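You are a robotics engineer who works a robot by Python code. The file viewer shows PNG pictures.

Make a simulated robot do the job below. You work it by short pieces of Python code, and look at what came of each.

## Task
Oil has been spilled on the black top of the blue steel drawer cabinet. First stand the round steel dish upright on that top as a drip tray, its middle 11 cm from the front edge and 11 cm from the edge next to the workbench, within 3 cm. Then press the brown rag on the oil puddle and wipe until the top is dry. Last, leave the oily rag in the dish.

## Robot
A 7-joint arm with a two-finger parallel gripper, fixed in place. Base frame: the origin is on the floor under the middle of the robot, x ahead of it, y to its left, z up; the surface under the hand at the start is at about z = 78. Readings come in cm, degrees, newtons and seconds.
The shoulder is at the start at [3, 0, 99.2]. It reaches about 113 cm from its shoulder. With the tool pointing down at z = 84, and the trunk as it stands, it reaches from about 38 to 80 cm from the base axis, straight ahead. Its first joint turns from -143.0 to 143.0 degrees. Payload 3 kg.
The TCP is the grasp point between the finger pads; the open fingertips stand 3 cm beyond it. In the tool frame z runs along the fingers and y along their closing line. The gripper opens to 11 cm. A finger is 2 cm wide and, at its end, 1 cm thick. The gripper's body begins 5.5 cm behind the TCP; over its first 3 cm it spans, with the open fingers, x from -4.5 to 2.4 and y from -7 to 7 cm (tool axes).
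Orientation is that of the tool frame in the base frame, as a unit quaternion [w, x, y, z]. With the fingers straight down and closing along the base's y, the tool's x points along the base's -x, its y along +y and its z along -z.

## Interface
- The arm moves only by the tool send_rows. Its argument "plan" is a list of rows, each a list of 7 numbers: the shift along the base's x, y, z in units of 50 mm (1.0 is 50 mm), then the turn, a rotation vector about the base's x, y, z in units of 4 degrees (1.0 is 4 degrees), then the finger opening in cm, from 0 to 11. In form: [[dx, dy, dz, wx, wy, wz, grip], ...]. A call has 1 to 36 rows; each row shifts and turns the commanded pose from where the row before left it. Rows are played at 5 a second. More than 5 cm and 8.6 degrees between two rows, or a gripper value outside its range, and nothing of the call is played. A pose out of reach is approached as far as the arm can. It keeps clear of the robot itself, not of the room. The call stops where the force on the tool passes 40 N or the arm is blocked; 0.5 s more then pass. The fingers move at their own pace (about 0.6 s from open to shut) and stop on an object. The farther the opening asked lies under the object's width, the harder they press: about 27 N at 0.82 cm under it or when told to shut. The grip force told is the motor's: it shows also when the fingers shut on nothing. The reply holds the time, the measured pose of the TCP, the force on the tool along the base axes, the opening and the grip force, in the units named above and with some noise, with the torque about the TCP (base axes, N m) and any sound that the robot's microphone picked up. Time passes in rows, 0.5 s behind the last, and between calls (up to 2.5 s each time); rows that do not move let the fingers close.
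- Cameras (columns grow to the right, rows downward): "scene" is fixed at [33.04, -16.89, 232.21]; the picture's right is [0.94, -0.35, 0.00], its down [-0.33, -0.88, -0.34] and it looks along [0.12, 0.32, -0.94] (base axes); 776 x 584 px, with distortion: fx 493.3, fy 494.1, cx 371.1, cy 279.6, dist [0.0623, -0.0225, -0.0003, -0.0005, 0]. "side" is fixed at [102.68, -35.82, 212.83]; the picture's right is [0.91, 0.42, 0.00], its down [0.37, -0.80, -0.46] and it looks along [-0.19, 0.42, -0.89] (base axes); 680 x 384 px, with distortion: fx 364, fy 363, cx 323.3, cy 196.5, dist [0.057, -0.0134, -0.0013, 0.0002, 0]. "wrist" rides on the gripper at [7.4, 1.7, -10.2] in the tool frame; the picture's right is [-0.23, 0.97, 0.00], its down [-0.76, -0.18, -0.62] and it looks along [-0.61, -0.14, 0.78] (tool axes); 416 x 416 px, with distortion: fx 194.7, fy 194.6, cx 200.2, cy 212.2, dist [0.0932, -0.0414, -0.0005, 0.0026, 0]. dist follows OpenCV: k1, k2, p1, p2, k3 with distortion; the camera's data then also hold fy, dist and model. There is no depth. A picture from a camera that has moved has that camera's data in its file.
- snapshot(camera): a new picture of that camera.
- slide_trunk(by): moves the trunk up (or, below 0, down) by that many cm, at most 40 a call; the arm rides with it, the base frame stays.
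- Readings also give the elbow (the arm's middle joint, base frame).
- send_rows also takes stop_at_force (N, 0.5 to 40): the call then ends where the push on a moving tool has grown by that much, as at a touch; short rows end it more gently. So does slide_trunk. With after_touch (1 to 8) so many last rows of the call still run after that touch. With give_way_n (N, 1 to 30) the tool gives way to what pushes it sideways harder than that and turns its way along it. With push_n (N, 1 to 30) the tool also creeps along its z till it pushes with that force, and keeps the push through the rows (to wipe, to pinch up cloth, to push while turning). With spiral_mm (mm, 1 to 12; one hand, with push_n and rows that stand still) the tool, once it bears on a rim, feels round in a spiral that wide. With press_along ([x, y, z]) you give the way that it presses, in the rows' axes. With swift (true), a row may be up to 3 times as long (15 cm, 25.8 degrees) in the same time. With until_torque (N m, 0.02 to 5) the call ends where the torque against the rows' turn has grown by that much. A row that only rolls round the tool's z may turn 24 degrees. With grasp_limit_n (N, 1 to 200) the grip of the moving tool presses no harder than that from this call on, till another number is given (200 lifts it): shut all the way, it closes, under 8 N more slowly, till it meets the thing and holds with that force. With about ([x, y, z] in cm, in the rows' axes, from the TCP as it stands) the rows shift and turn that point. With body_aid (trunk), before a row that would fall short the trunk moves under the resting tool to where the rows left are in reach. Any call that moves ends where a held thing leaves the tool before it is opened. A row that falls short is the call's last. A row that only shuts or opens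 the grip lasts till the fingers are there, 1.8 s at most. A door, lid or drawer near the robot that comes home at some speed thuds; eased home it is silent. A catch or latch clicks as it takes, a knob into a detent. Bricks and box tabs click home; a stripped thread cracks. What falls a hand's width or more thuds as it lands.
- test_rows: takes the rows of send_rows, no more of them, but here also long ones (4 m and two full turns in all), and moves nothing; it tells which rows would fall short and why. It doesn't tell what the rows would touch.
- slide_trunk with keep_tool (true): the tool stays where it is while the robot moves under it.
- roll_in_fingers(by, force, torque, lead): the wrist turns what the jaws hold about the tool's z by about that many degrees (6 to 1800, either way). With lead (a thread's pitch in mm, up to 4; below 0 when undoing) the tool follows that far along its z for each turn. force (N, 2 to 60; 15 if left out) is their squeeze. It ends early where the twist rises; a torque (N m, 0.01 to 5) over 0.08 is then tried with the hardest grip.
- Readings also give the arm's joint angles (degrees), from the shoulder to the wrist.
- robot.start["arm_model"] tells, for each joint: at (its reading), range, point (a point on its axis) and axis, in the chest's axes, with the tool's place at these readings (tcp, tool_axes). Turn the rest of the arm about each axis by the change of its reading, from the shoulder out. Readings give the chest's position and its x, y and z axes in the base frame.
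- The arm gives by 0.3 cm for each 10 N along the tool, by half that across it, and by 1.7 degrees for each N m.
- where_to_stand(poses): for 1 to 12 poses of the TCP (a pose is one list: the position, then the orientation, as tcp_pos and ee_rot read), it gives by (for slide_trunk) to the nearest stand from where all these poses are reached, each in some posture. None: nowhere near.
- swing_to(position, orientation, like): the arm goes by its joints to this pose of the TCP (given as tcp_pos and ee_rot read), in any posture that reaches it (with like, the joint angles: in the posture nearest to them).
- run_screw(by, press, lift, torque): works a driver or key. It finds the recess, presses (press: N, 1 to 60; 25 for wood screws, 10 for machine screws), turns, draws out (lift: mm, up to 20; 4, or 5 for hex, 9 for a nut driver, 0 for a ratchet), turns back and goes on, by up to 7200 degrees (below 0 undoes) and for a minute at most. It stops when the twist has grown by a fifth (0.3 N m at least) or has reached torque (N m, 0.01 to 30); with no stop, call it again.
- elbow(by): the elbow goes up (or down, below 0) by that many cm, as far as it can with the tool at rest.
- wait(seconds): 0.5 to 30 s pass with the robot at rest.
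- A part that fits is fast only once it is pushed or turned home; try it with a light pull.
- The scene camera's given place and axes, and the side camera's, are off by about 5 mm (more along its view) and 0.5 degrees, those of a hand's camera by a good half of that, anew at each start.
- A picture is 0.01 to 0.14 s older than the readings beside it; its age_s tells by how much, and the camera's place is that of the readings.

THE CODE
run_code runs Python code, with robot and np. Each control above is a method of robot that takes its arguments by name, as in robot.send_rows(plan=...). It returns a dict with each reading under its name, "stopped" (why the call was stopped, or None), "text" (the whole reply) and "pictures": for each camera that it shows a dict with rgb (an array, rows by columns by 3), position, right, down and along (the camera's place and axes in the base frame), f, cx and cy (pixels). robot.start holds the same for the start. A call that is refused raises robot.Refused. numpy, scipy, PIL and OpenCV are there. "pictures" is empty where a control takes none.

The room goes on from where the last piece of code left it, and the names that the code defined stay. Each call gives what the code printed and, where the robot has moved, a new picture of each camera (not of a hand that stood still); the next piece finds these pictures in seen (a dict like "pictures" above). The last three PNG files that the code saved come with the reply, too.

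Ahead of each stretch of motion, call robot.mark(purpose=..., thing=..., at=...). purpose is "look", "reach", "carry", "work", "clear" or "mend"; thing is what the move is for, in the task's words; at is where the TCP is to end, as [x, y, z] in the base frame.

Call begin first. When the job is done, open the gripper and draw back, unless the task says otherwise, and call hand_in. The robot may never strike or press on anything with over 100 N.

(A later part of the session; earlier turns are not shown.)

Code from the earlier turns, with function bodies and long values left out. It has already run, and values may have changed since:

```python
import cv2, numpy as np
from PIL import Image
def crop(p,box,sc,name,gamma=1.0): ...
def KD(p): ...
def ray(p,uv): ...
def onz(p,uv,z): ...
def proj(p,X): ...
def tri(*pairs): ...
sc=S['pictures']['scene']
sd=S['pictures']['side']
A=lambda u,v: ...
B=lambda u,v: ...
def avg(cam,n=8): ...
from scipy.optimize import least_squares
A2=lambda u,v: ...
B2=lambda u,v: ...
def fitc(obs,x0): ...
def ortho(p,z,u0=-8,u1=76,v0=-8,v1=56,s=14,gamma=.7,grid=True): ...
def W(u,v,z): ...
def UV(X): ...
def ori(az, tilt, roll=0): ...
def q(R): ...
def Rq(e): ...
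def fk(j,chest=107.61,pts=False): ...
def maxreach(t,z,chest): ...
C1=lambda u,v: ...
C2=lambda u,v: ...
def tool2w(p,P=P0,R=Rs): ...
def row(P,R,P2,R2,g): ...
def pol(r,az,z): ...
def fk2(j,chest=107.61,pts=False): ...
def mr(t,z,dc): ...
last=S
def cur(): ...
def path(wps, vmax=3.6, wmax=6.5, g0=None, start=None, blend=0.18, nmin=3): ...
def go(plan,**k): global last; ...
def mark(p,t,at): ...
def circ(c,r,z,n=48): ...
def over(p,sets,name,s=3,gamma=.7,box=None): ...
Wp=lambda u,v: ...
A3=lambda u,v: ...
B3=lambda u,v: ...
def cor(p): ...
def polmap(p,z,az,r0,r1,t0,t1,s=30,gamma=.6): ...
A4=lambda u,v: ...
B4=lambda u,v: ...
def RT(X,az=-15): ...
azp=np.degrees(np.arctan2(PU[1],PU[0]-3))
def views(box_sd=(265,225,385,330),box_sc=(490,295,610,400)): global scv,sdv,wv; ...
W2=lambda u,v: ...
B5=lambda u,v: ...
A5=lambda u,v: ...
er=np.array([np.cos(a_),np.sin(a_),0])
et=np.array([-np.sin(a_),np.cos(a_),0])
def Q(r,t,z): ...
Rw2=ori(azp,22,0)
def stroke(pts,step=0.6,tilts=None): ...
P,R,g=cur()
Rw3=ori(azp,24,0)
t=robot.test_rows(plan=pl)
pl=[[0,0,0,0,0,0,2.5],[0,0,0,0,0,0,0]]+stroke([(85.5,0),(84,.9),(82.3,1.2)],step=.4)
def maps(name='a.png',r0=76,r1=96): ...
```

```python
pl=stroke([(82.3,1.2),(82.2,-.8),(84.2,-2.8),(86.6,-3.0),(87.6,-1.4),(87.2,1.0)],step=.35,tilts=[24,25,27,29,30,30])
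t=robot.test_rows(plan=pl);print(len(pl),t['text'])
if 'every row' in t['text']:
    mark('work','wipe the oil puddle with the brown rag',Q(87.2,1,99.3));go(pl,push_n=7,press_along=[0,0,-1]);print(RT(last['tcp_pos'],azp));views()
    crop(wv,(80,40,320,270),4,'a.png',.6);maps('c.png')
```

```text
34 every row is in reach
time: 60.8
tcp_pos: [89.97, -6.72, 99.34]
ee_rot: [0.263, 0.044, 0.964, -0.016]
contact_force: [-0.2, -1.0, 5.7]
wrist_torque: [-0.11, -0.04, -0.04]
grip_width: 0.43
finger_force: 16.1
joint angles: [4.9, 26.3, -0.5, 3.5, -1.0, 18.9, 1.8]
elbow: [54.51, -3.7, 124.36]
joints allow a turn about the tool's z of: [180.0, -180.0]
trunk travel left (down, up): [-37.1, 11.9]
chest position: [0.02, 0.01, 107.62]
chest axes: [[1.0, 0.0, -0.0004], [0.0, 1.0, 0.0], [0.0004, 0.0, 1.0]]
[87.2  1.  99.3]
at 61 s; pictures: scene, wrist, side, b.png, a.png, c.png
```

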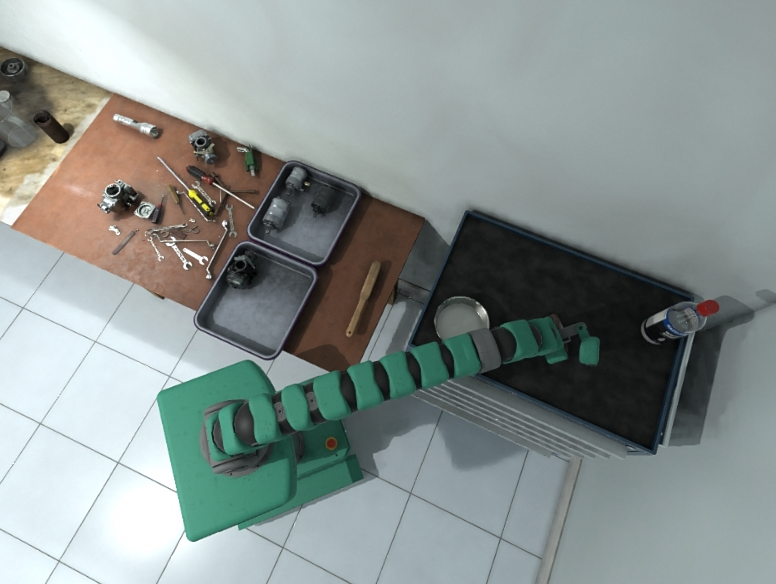

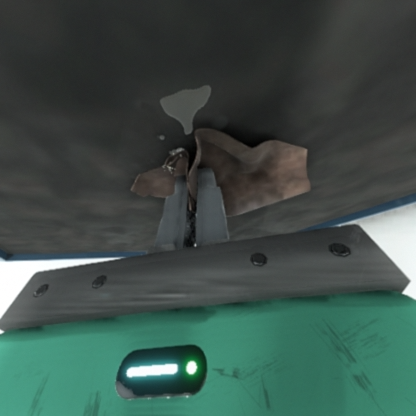

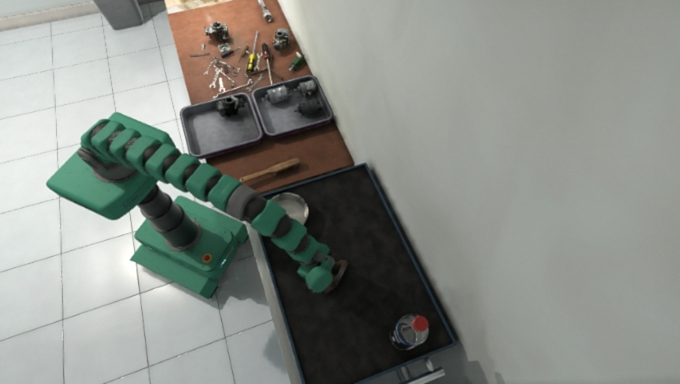

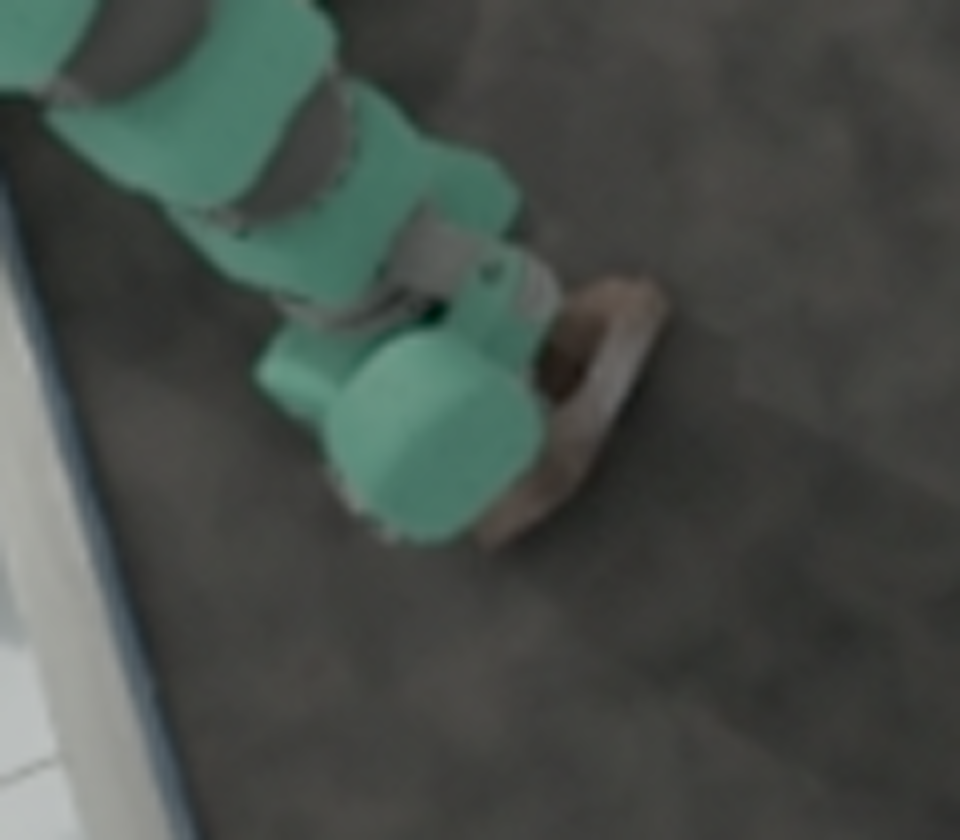

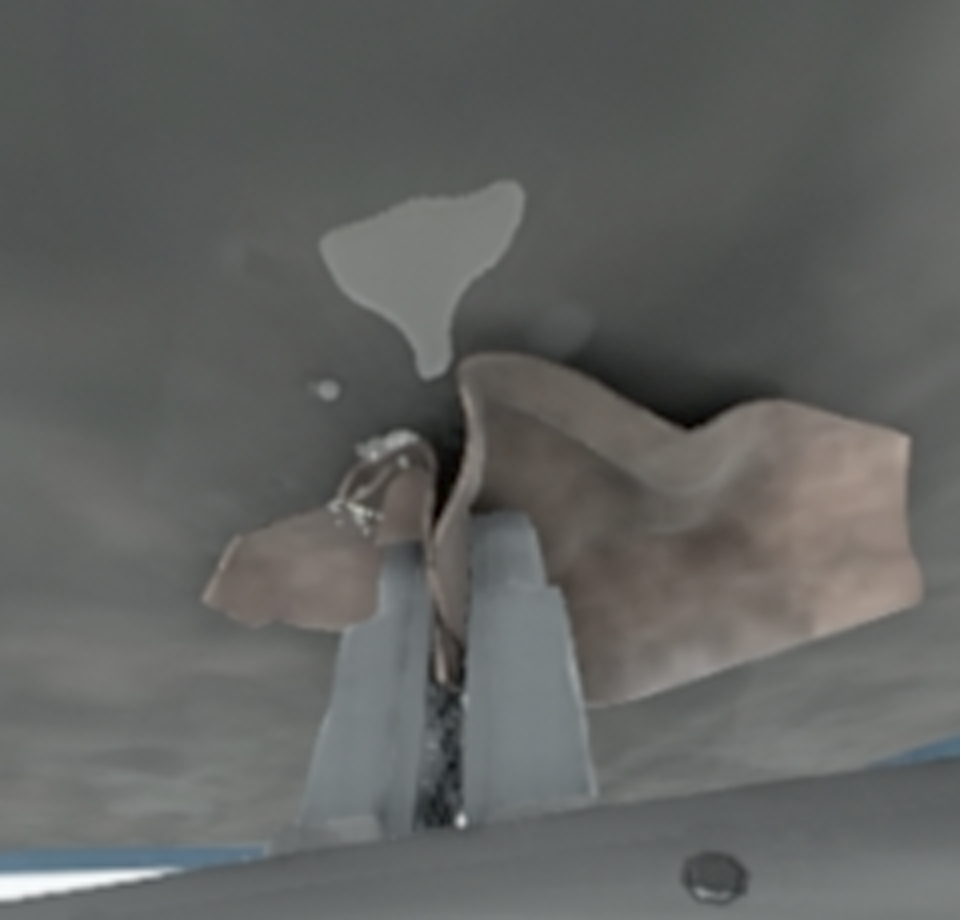

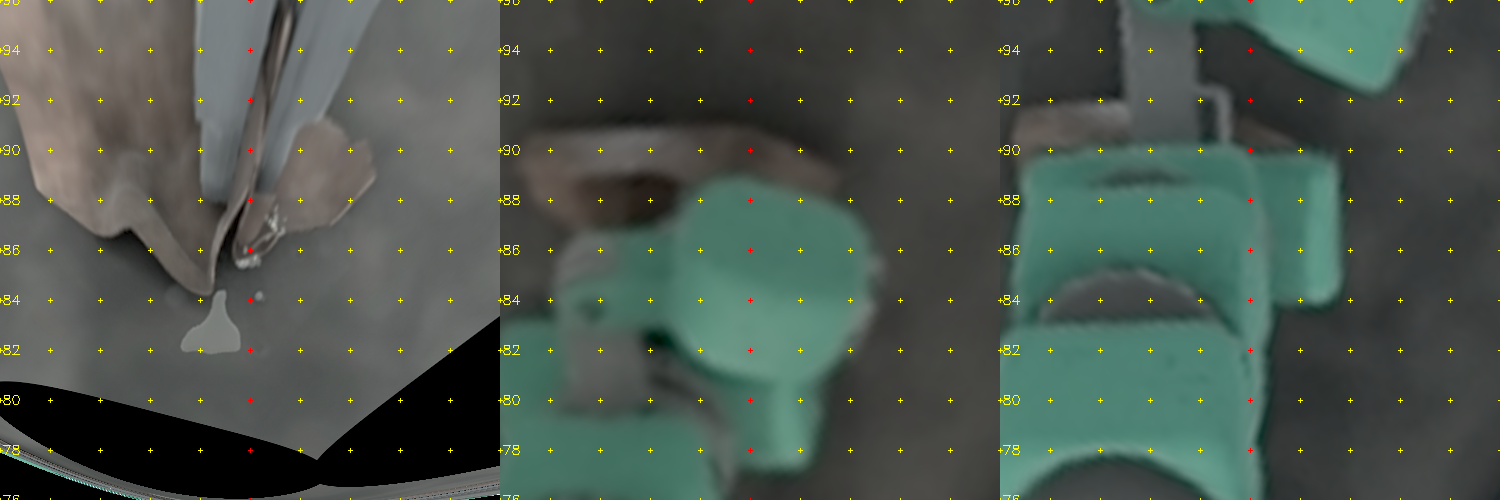

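```python
pl=stroke([(87.2,1.0),(85.2,2.0),(82.6,2.0),(81.0,1.2),(80.8,-.2),(82,-1.0)],step=.32,tilts=[30,28,25,23,22,22])
t=robot.test_rows(plan=pl);print(len(pl),t['text'])
if 'every row' in t['text']:
    mark('work','wipe the oil puddle with the brown rag',Q(82,-1,99.4));go(pl,push_n=8,press_along=[0,0,-1]);print(RT(last['tcp_pos'],azp));views()
    crop(wv,(80,40,320,270),4,'a.png',.6);maps('c.png')
```

```text
30 every row is in reach
time: 67.2
tcp_pos: [84.55, -8.06, 99.33]
ee_rot: [0.195, 0.047, 0.98, -0.009]
contact_force: [-2.9, 0.4, 8.9]
wrist_torque: [-0.02, 0.05, 0.03]
grip_width: 0.41
finger_force: 15.8
joint angles: [5.4, 23.6, 0.2, 7.0, 0.0, 19.6, -0.4]
elbow: [52.72, -4.73, 128.2]
joints allow a turn about the tool's z of: [180.0, -180.0]
trunk travel left (down, up): [-37.1, 11.9]
chest position: [-0.01, 0.02, 107.62]
chest axes: [[1.0, 0.0, -0.0001], [0.0, 1.0, -0.0001], [0.0001, 0.0001, 1.0]]
[81.9 -0.8 99.3]
at 67 s; pictures: scene, wrist, side, b.png, a.png, c.png
```

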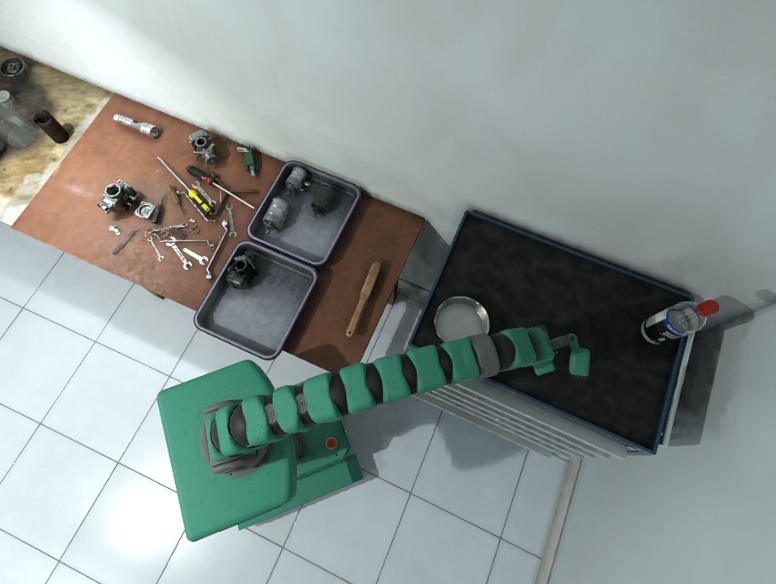

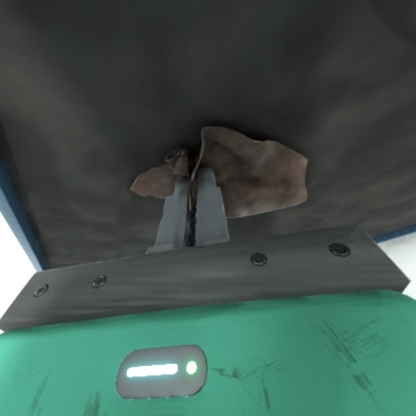

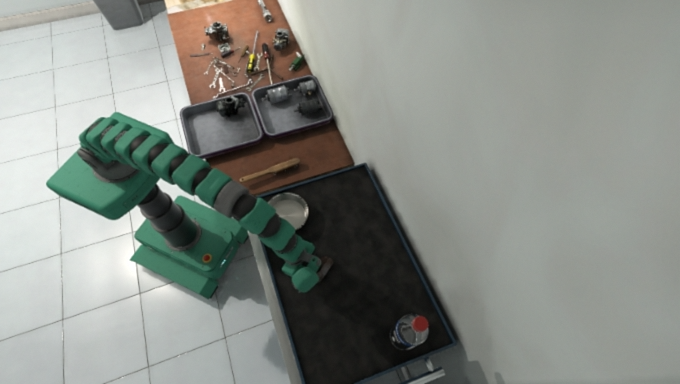

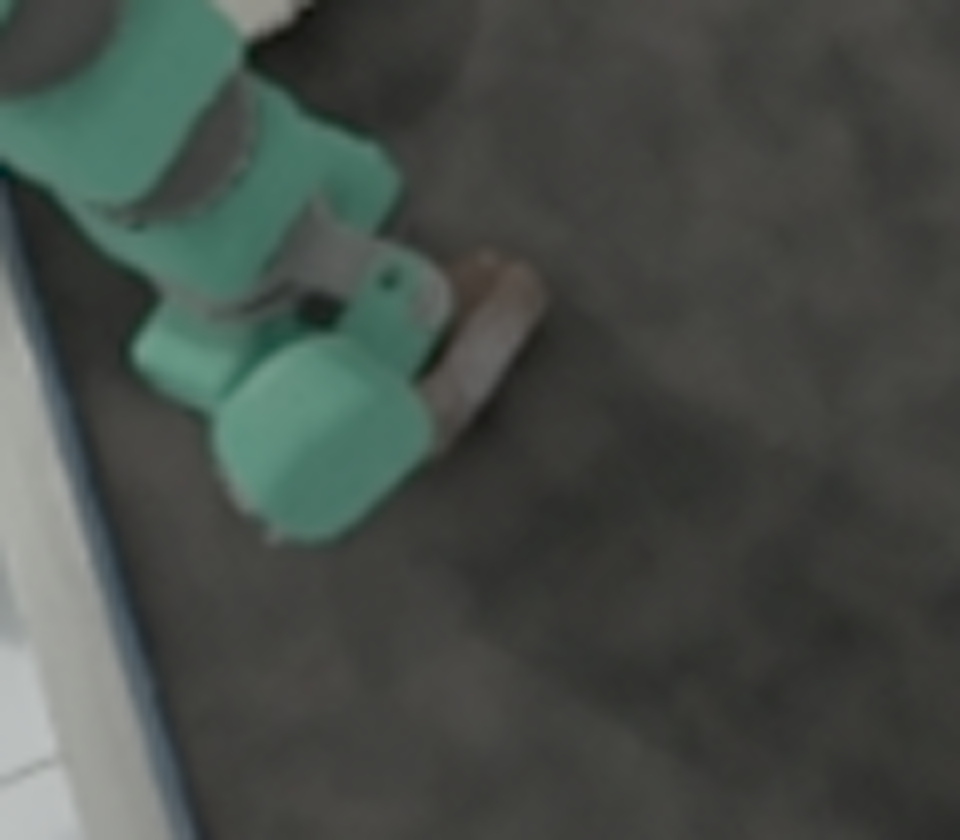

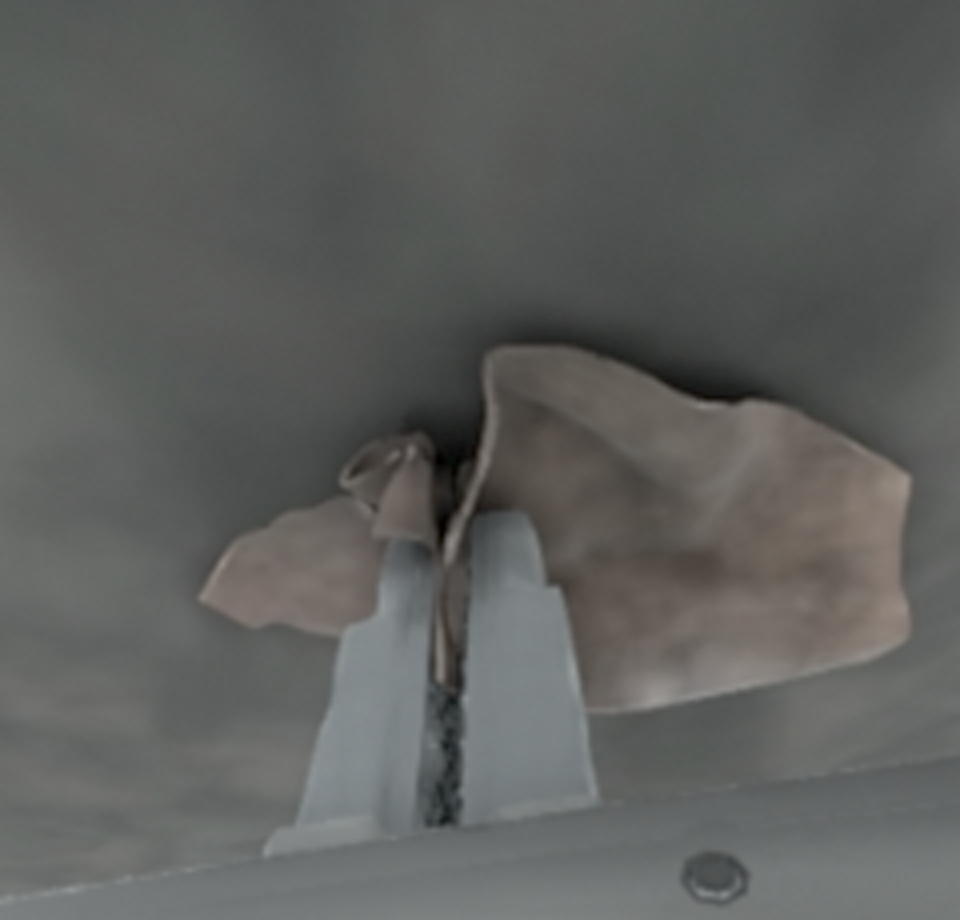

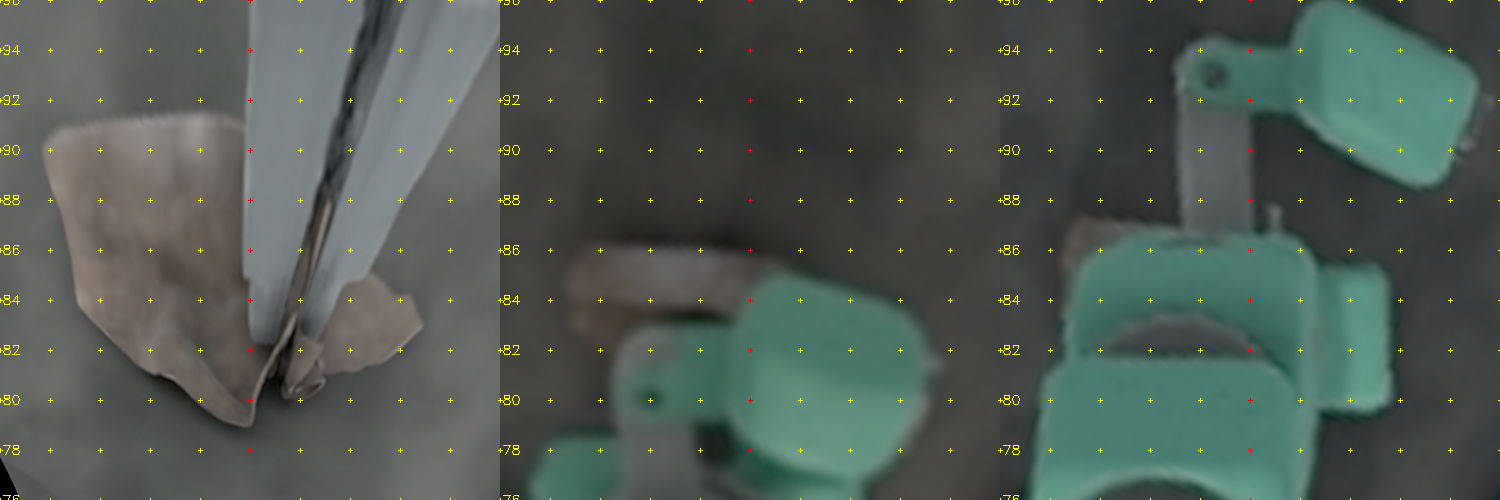

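```python
pl=stroke([(82,-1),(84.5,-.9),(87.4,-.4)],step=.34,tilts=[22,26,30])
t=robot.test_rows(plan=pl);print(len(pl),t['text'])
def enh(p,box,s,name,lo=None,hi=None):
    x0,y0,x1,y1=box;c=p['rgb'][y0:y1,x0:x1].astype(np.float32);g=c.mean(2)
    lo=np.percentile(g,1) if lo is None else lo;hi=np.percentile(g,80)*1.25 if hi is None else hi
    Image.fromarray(cv2.resize((np.clip((c-lo)/(hi-lo),0,1)*255).astype(np.uint8),None,fx=s,fy=s,interpolation=cv2.INTER_CUBIC)).save(name)
if 'every row' in t['text']:
    mark('work','wipe the oil puddle with the brown rag',Q(87.4,-.4,99.3));go(pl,push_n=8,press_along=[0,0,-1]);print(RT(last['tcp_pos'],azp));views()
    wv=avg('wrist',10);enh(wv,(60,0,330,240),4,'a.png');maps('c.png')
```

```text
17 every row is in reach
time: 70.9
tcp_pos: [89.92, -8.02, 99.29]
ee_rot: [0.261, 0.044, 0.964, -0.016]
contact_force: [-3.1, -0.8, 9.6]
wrist_torque: [-0.09, 0.02, 0.0]
grip_width: 0.41
finger_force: 16.6
joint angles: [5.0, 26.5, 0.1, 3.0, -0.6, 19.3, 0.2]
elbow: [54.53, -4.55, 124.11]
joints allow a turn about the tool's z of: [180.0, -180.0]
trunk travel left (down, up): [-37.1, 11.9]
chest position: [-0.02, 0.01, 107.62]
chest axes: [[1.0, 0.0, -0.0001], [0.0, 1.0, 0.0], [0.0001, 0.0, 1.0]]
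[87.3 -0.3 99.3]
at 71 s; pictures: scene, wrist, side, b.png, a.png, c.png
```

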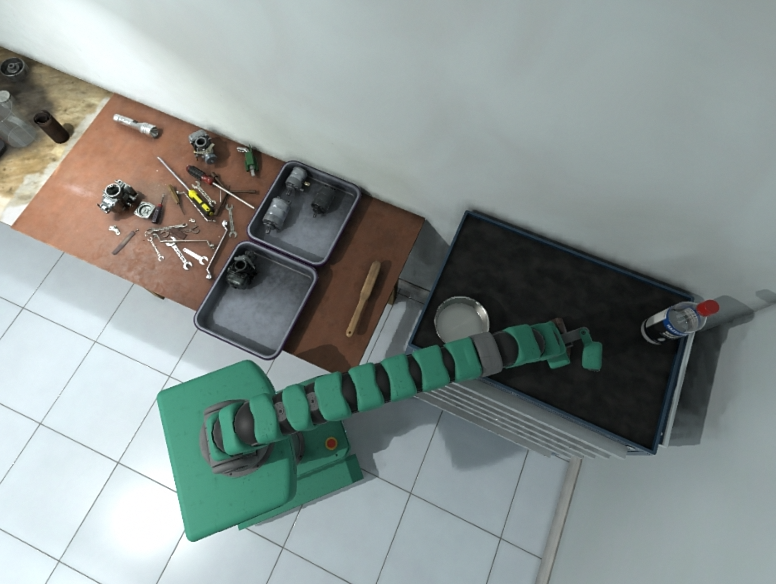

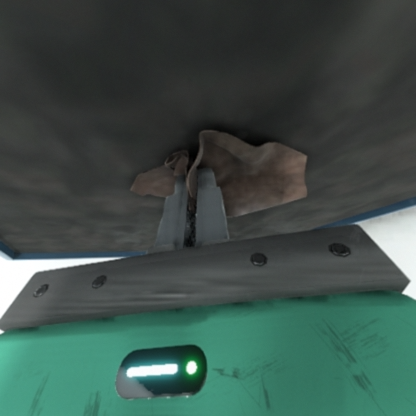

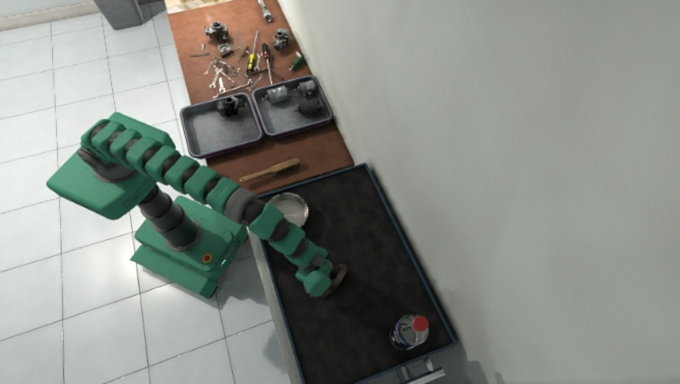

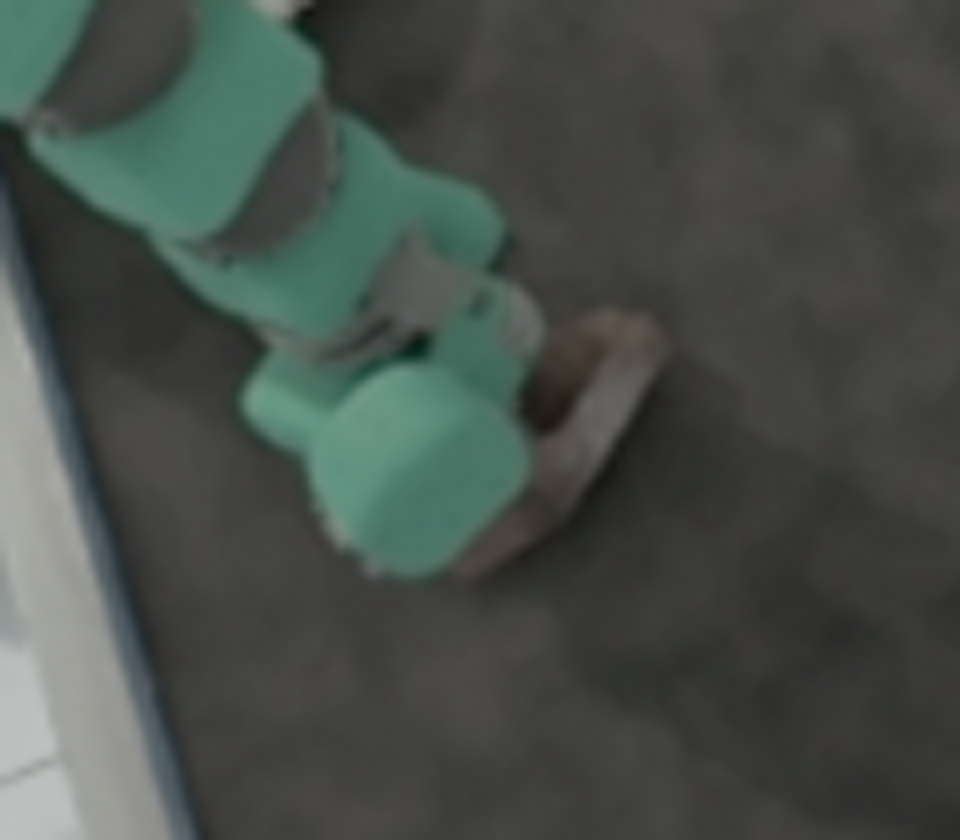

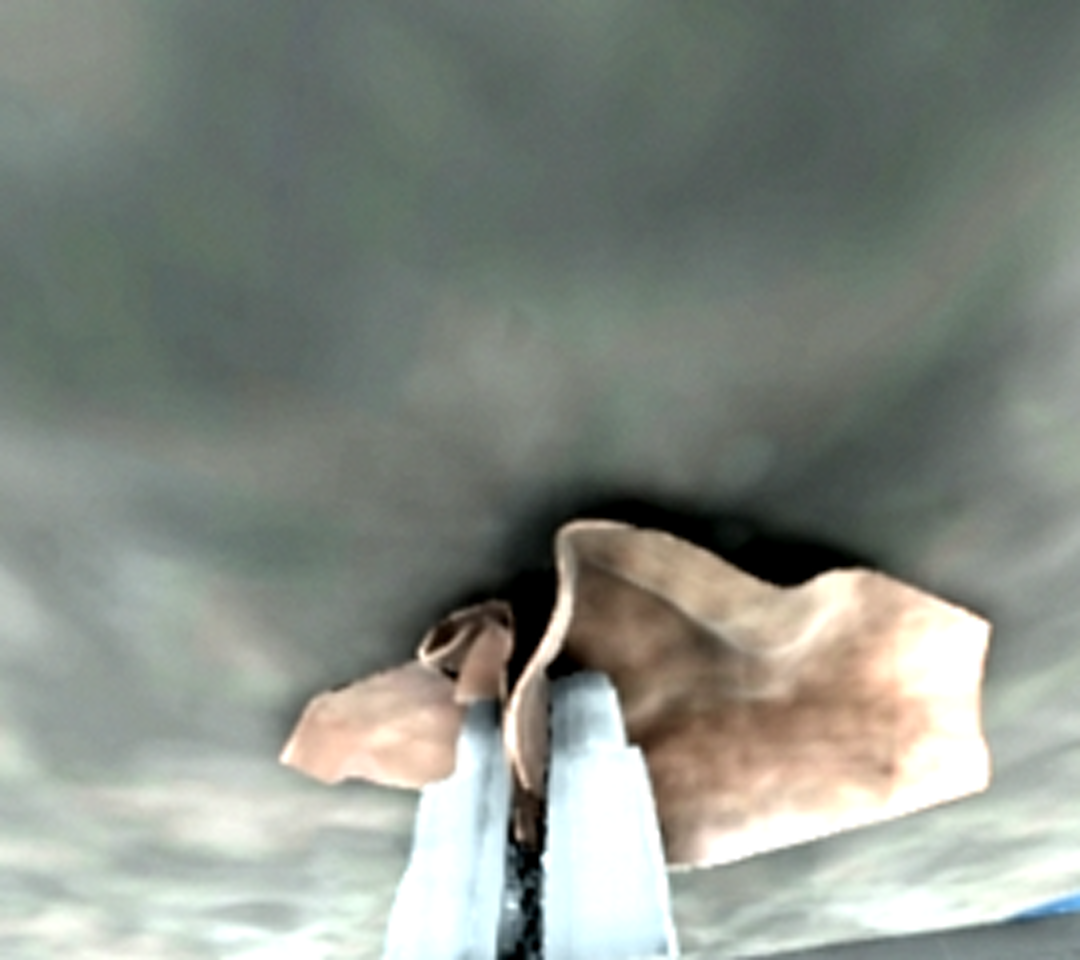

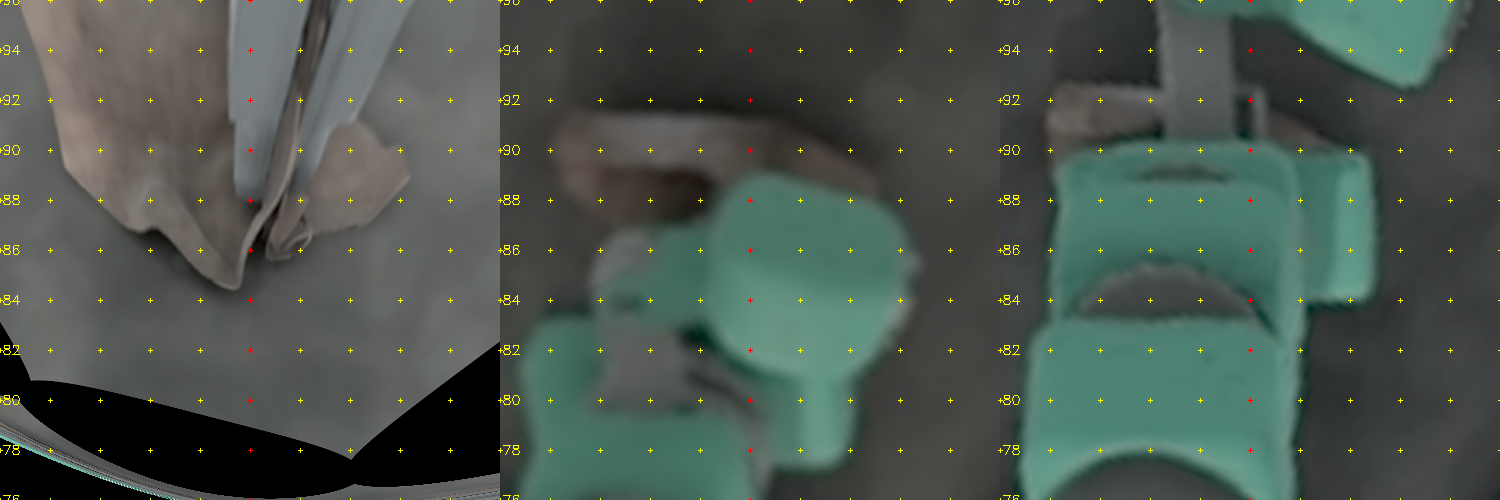

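```python
pl=stroke([(87.4,-.4),(87,2.0),(84.6,2.9),(82,2.4),(81.3,0),(82.5,-2.7),(85.3,-3.4),(86.4,-1.6),(85.0,.4)],step=.5,tilts=[30,30,27,23,22,24,27,28,26])
t=robot.test_rows(plan=pl);print(len(pl),t['text'])
if 'every row' in t['text']:
    mark('work','wipe the oil puddle with the brown rag',Q(85,.4,99.3));go(pl,push_n=8,press_along=[0,0,-1]);print(RT(last['tcp_pos'],azp))
    if not last['stopped']:
        P,R,g=cur()
        mark('carry','oily rag',[68.5,5,101])
        go(path([(Q(85,1,107.5),ori(azp,26),0)],vmax=2.2,g0=0));print(RT(last['tcp_pos'],azp))
    views();wv=avg('wrist',10);enh(wv,(60,0,330,240),4,'a.png');maps('c.png')
```

```text
36 every row is in reach
time: 78.7
tcp_pos: [87.79, -7.16, 99.35]
ee_rot: [0.23, 0.046, 0.972, -0.014]
contact_force: [1.3, -4.3, 10.6]
wrist_torque: [-0.13, -0.12, -0.02]
grip_width: 0.42
finger_force: 16.1
joint angles: [3.8, 25.3, 0.5, 4.6, -1.0, 19.7, 0.8]
elbow: [53.76, -3.91, 125.91]
joints allow a turn about the tool's z of: [180.0, -180.0]
trunk travel left (down, up): [-37.1, 11.9]
chest position: [-0.0, -0.0, 107.62]
chest axes: [[1.0, 0.0, -0.0002], [0.0, 1.0, 0.0001], [0.0002, -0.0001, 1.0]]
[85.1  0.4 99.4]
time: 80.4
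tcp_pos: [87.57, -6.31, 106.81]
ee_rot: [0.221, 0.042, 0.974, -0.01]
contact_force: [0.3, 0.0, -0.5]
wrist_torque: [0.02, -0.03, -0.01]
grip_width: 0.38
finger_force: 15.7
joint angles: [3.6, 25.1, 0.4, 1.3, -0.4, 24.7, 0.6]
elbow: [53.43, -3.41, 128.83]
joints allow a turn about the tool's z of: [170.0, -170.0]
trunk travel left (down, up): [-37.1, 11.9]
chest position: [0.07, 0.01, 107.62]
chest axes: [[1.0, 0.0, -0.001], [0.0, 1.0, 0.0], [0.001, 0.0, 1.0]]
[ 84.8   1.2 106.8]
at 82 s; pictures: scene, wrist, side, b.png, a.png, c.png
```

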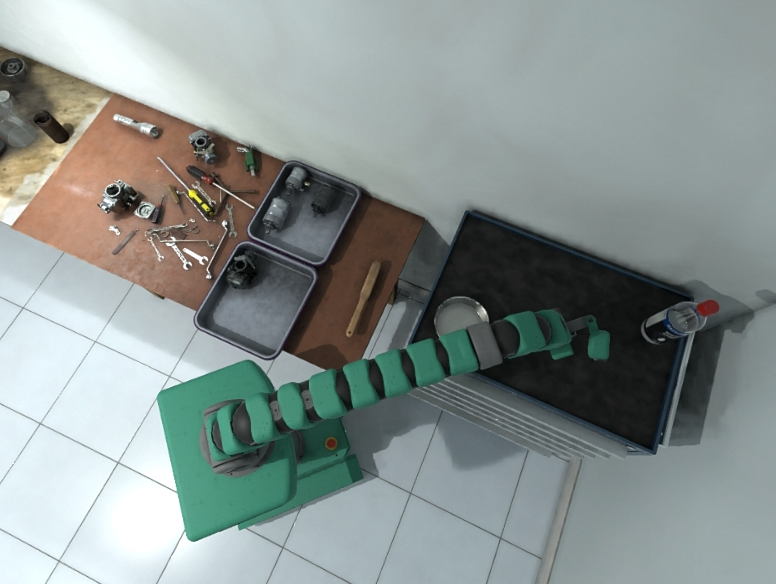

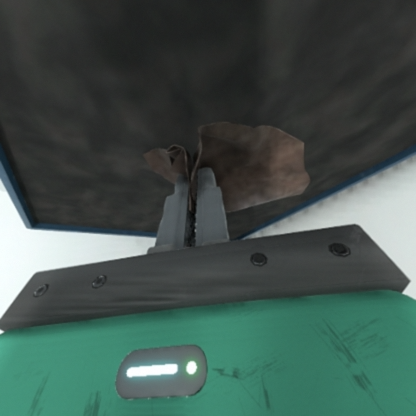

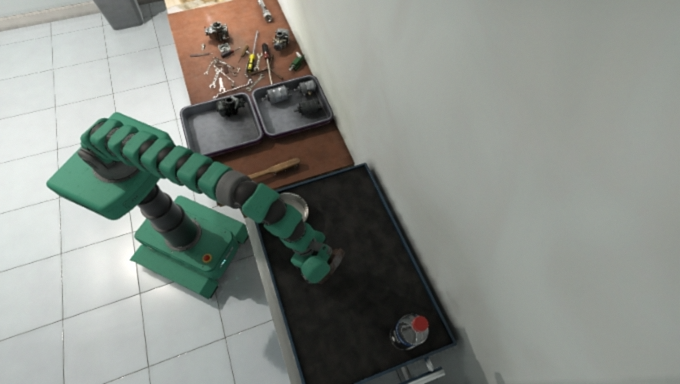

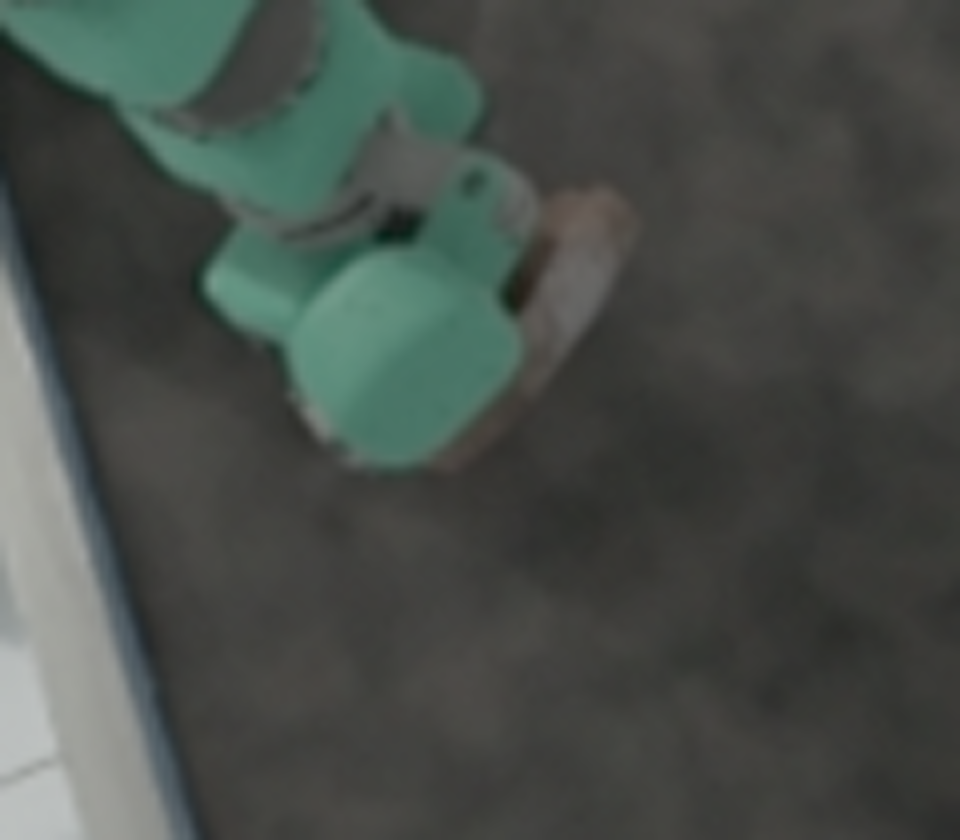

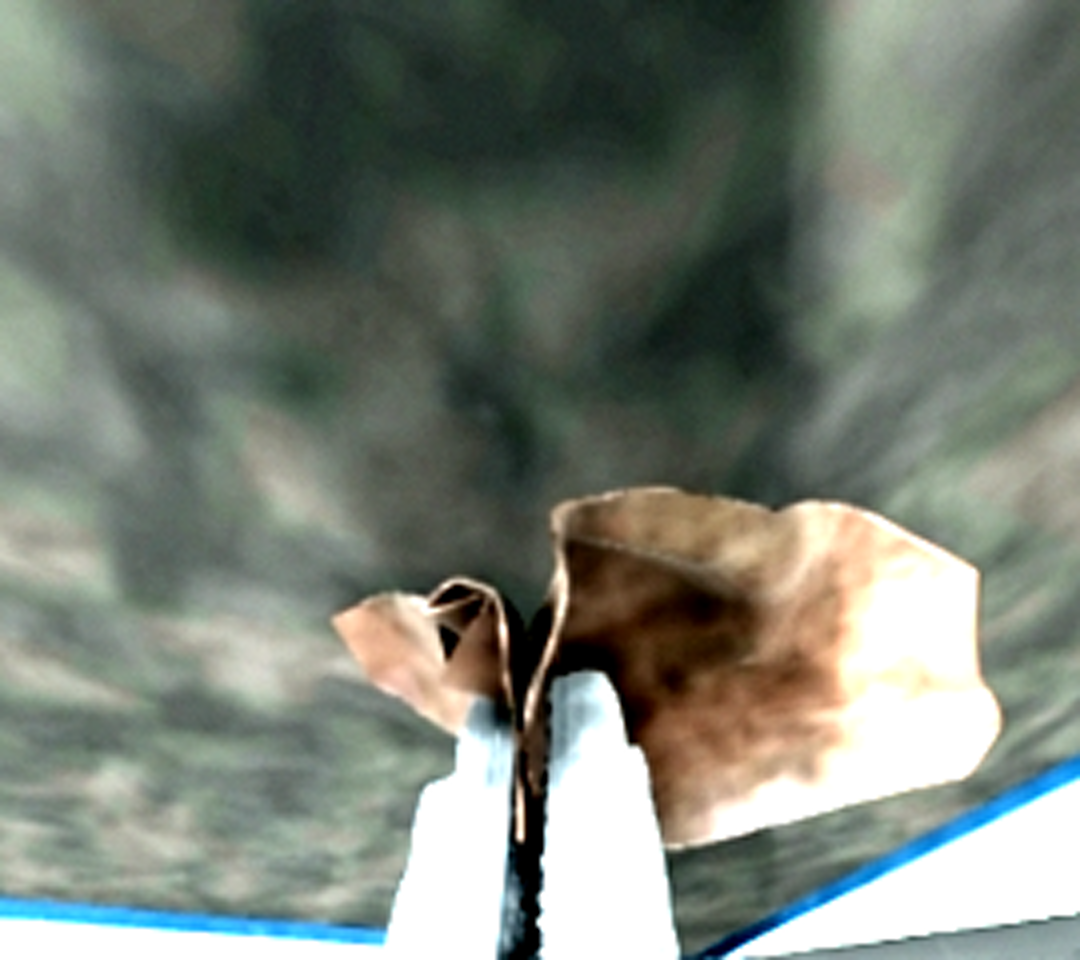

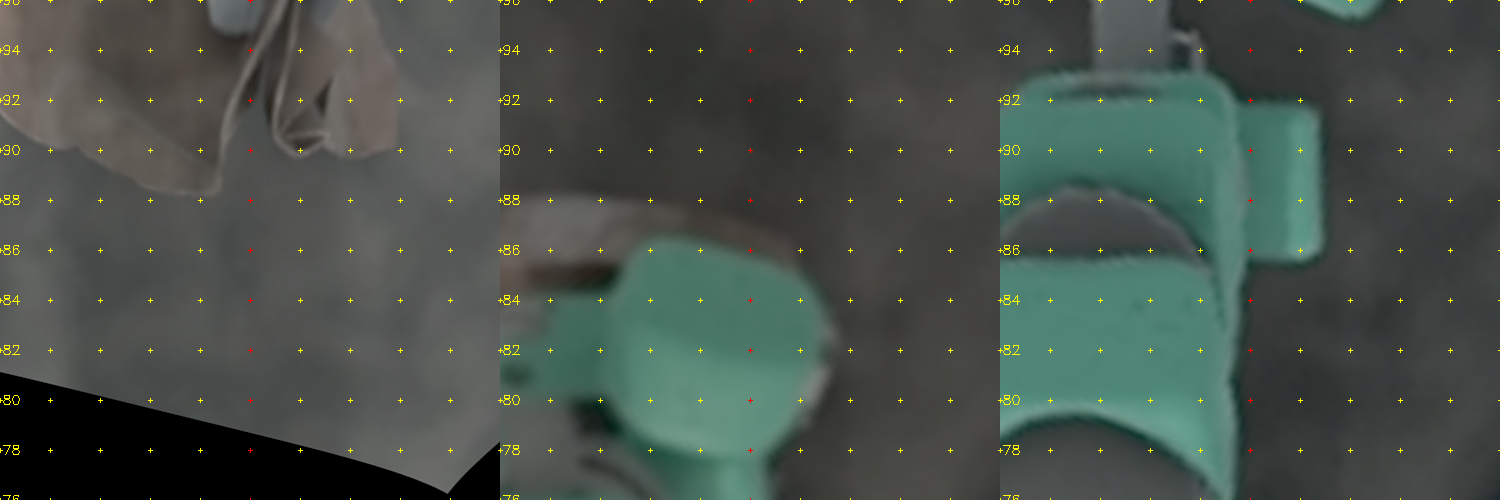

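```python
DCn=np.array([68.4,7.2,0]);Pd=DCn-1.5*et-1.0*er;Rdd=ori(azp,24)
pl=path([(np.array([76,.2,107.3]),Rdd,0),(Pd+[0,0,106],Rdd,0)],vmax=2.6,g0=0)
t=robot.test_rows(plan=pl);print(len(pl),t['text'])
if 'every row' in t['text']:
    mark('carry','oily rag',Pd+[0,0,100.3]);go(pl)
    wv=avg('wrist',4);over(wv,[(circ(DCn,7.65,99.9),(255,0,0))],'a.png',s=2)
    sdv=avg('side',10);scv=avg('scene',10)
    Image.fromarray(ortho(scv,96.2,gamma=.6,grid=False)).save('b.png');Image.fromarray(ortho(sdv,96.2,gamma=.6,grid=False)).save('c.png')
```

```text
12 every row is in reach
time: 85.0
tcp_pos: [67.5, 5.63, 106.14]
ee_rot: [0.206, 0.042, 0.978, -0.007]
contact_force: [-0.3, 0.5, -0.2]
wrist_torque: [0.0, 0.01, 0.02]
grip_width: 0.38
finger_force: 15.5
joint angles: [-3.0, 11.5, -4.2, 22.5, 2.7, 10.7, 12.2]
elbow: [39.27, 5.56, 142.68]
joints allow a turn about the tool's z of: [180.0, -210.0]
trunk travel left (down, up): [-37.1, 11.9]
chest position: [0.04, 0.01, 107.62]
chest axes: [[1.0, 0.0, -0.0007], [0.0, 1.0, 0.0], [0.0007, 0.0, 1.0]]
at 87 s; pictures: scene, wrist, side, a.png, b.png, c.png
```

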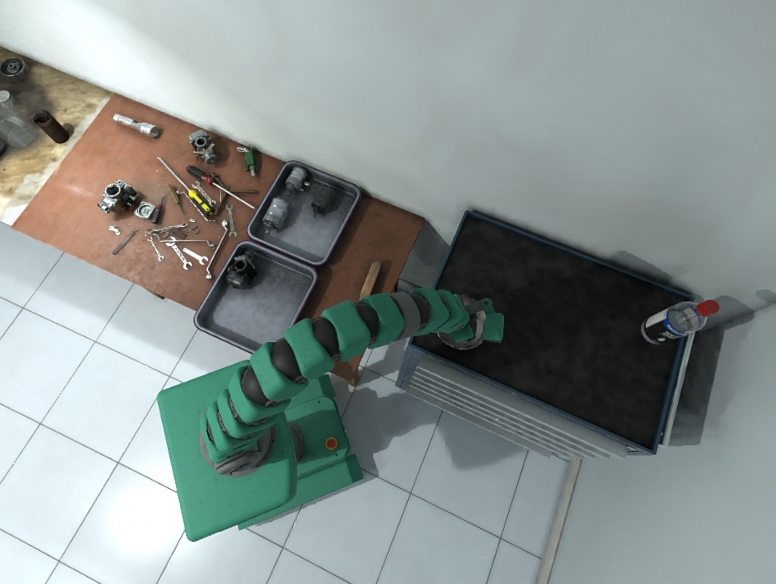

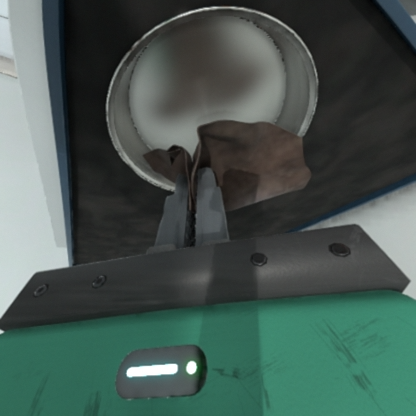

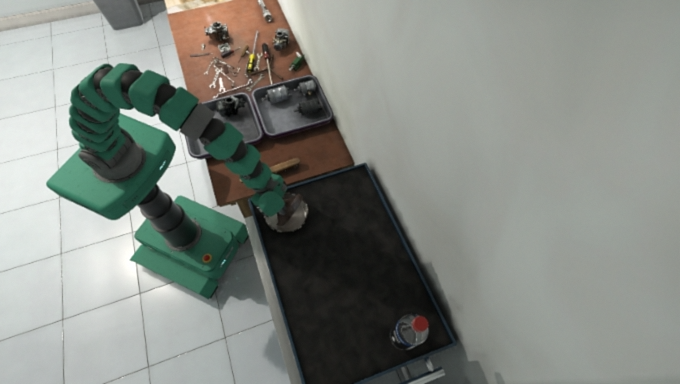

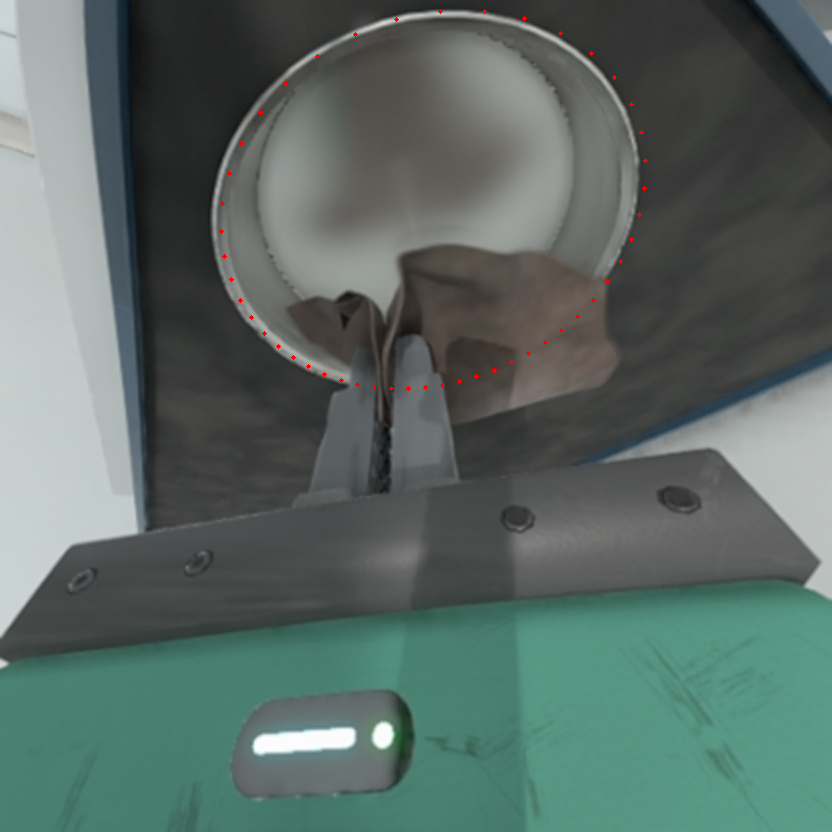

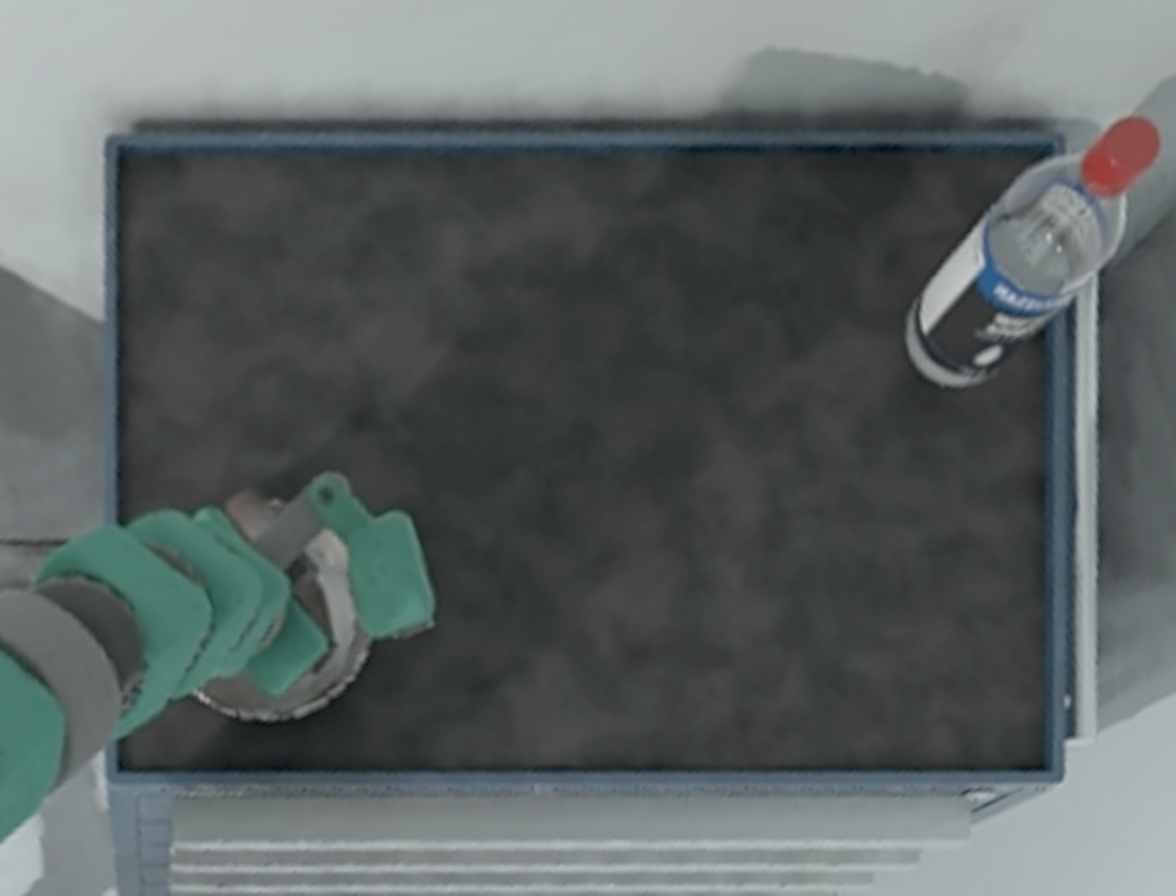

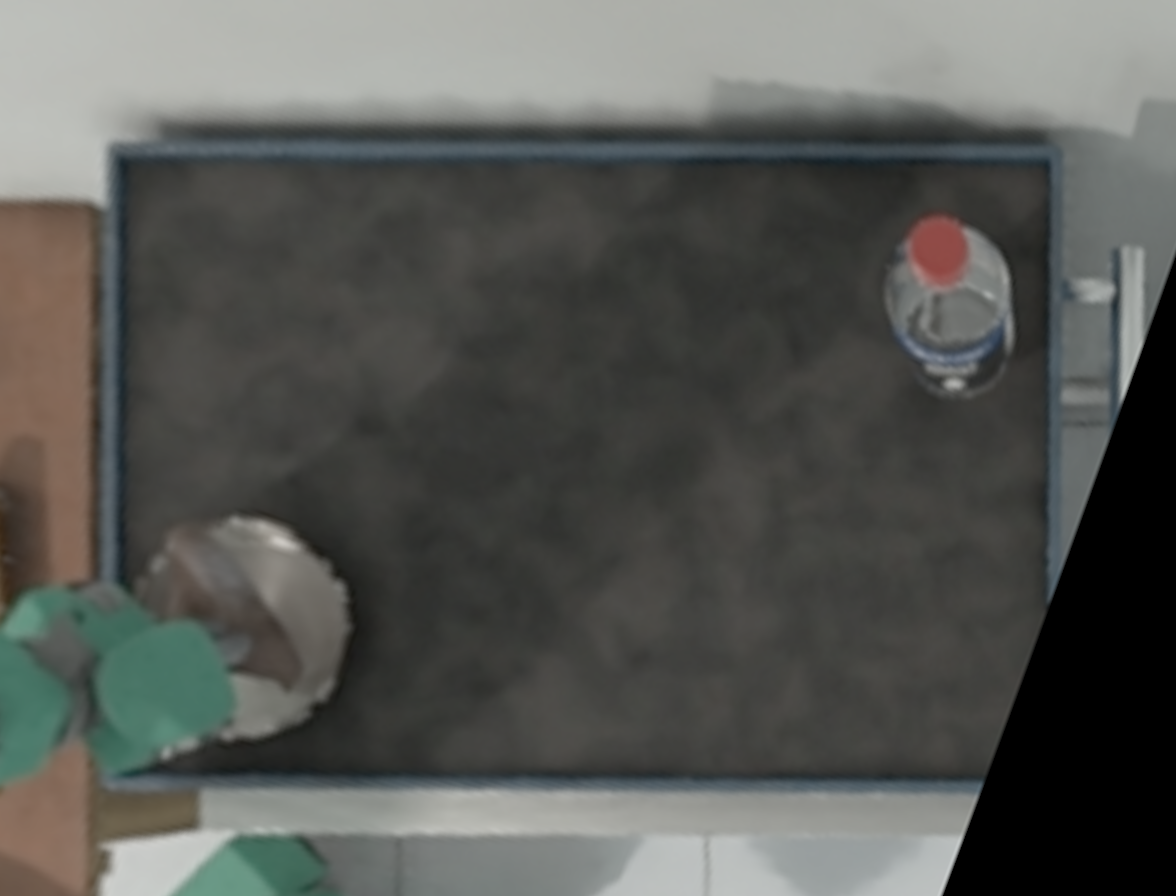

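```python
def O2(p,u,v): return proj(p,W(u/14-8,56-v/14,96.2))[0]
L,e=tri((wv,W2(620,358)),(cor(sd),O2(sd,195,522)),(cor(sc),O2(sc,250,490)));print(L,e)
Rr2,e=tri((wv,W2(287,310)),(cor(sd),O2(sd,290,688)));print(Rr2,e)
X=np.array([onz(wv,W2(*u),100)[:2] for u in [(450,10),(540,27),(605,75),(638,160),(625,245),(345,385),(270,345),(222,275),(212,205),(240,125),(300,62),(370,24)]])
s=least_squares(lambda x:np.linalg.norm(X-x[:2],axis=1)-x[2],[68,7,7]);print(s.x)
for u in [(620,358),(607,282),(287,310),(400,255)]:
    print([onz(wv,W2(*u),z).round(1) for z in (102,103,104,105)])
enh(scv,(505,315,595,385),10,'a.png');enh(sdv,(285,245,355,315),10,'b.png')
```

```text
[ 71.89  13.4  103.34] [0.35, 0.35, 0.13]
[ 67.43   1.54 100.22] [0.2, 0.2]
[68.34301803  6.97274523  7.68610063]
[array([ 74.2,  14.6, 102. ]), array([ 72.5,  14. , 103. ]), array([ 70.9,  13.4, 104. ]), array([ 69.2,  12.8, 105. ])]
[array([ 68.9,  13.3, 102. ]), array([ 67.8,  12.8, 103. ]), array([ 66.6,  12.3, 104. ]), array([ 65.4,  11.8, 105. ])]
[array([ 65.8,   2.4, 102. ]), array([ 64.9,   3. , 103. ]), array([ 64.1,   3.5, 104. ]), array([ 63.2,   4.1, 105. ])]
[array([ 65.1,   6.8, 102. ]), array([ 64.3,   6.9, 103. ]), array([ 63.5,   7.1, 104. ]), array([ 62.7,   7.2, 105. ])]
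at 87 s; pictures: a.png, b.png
```

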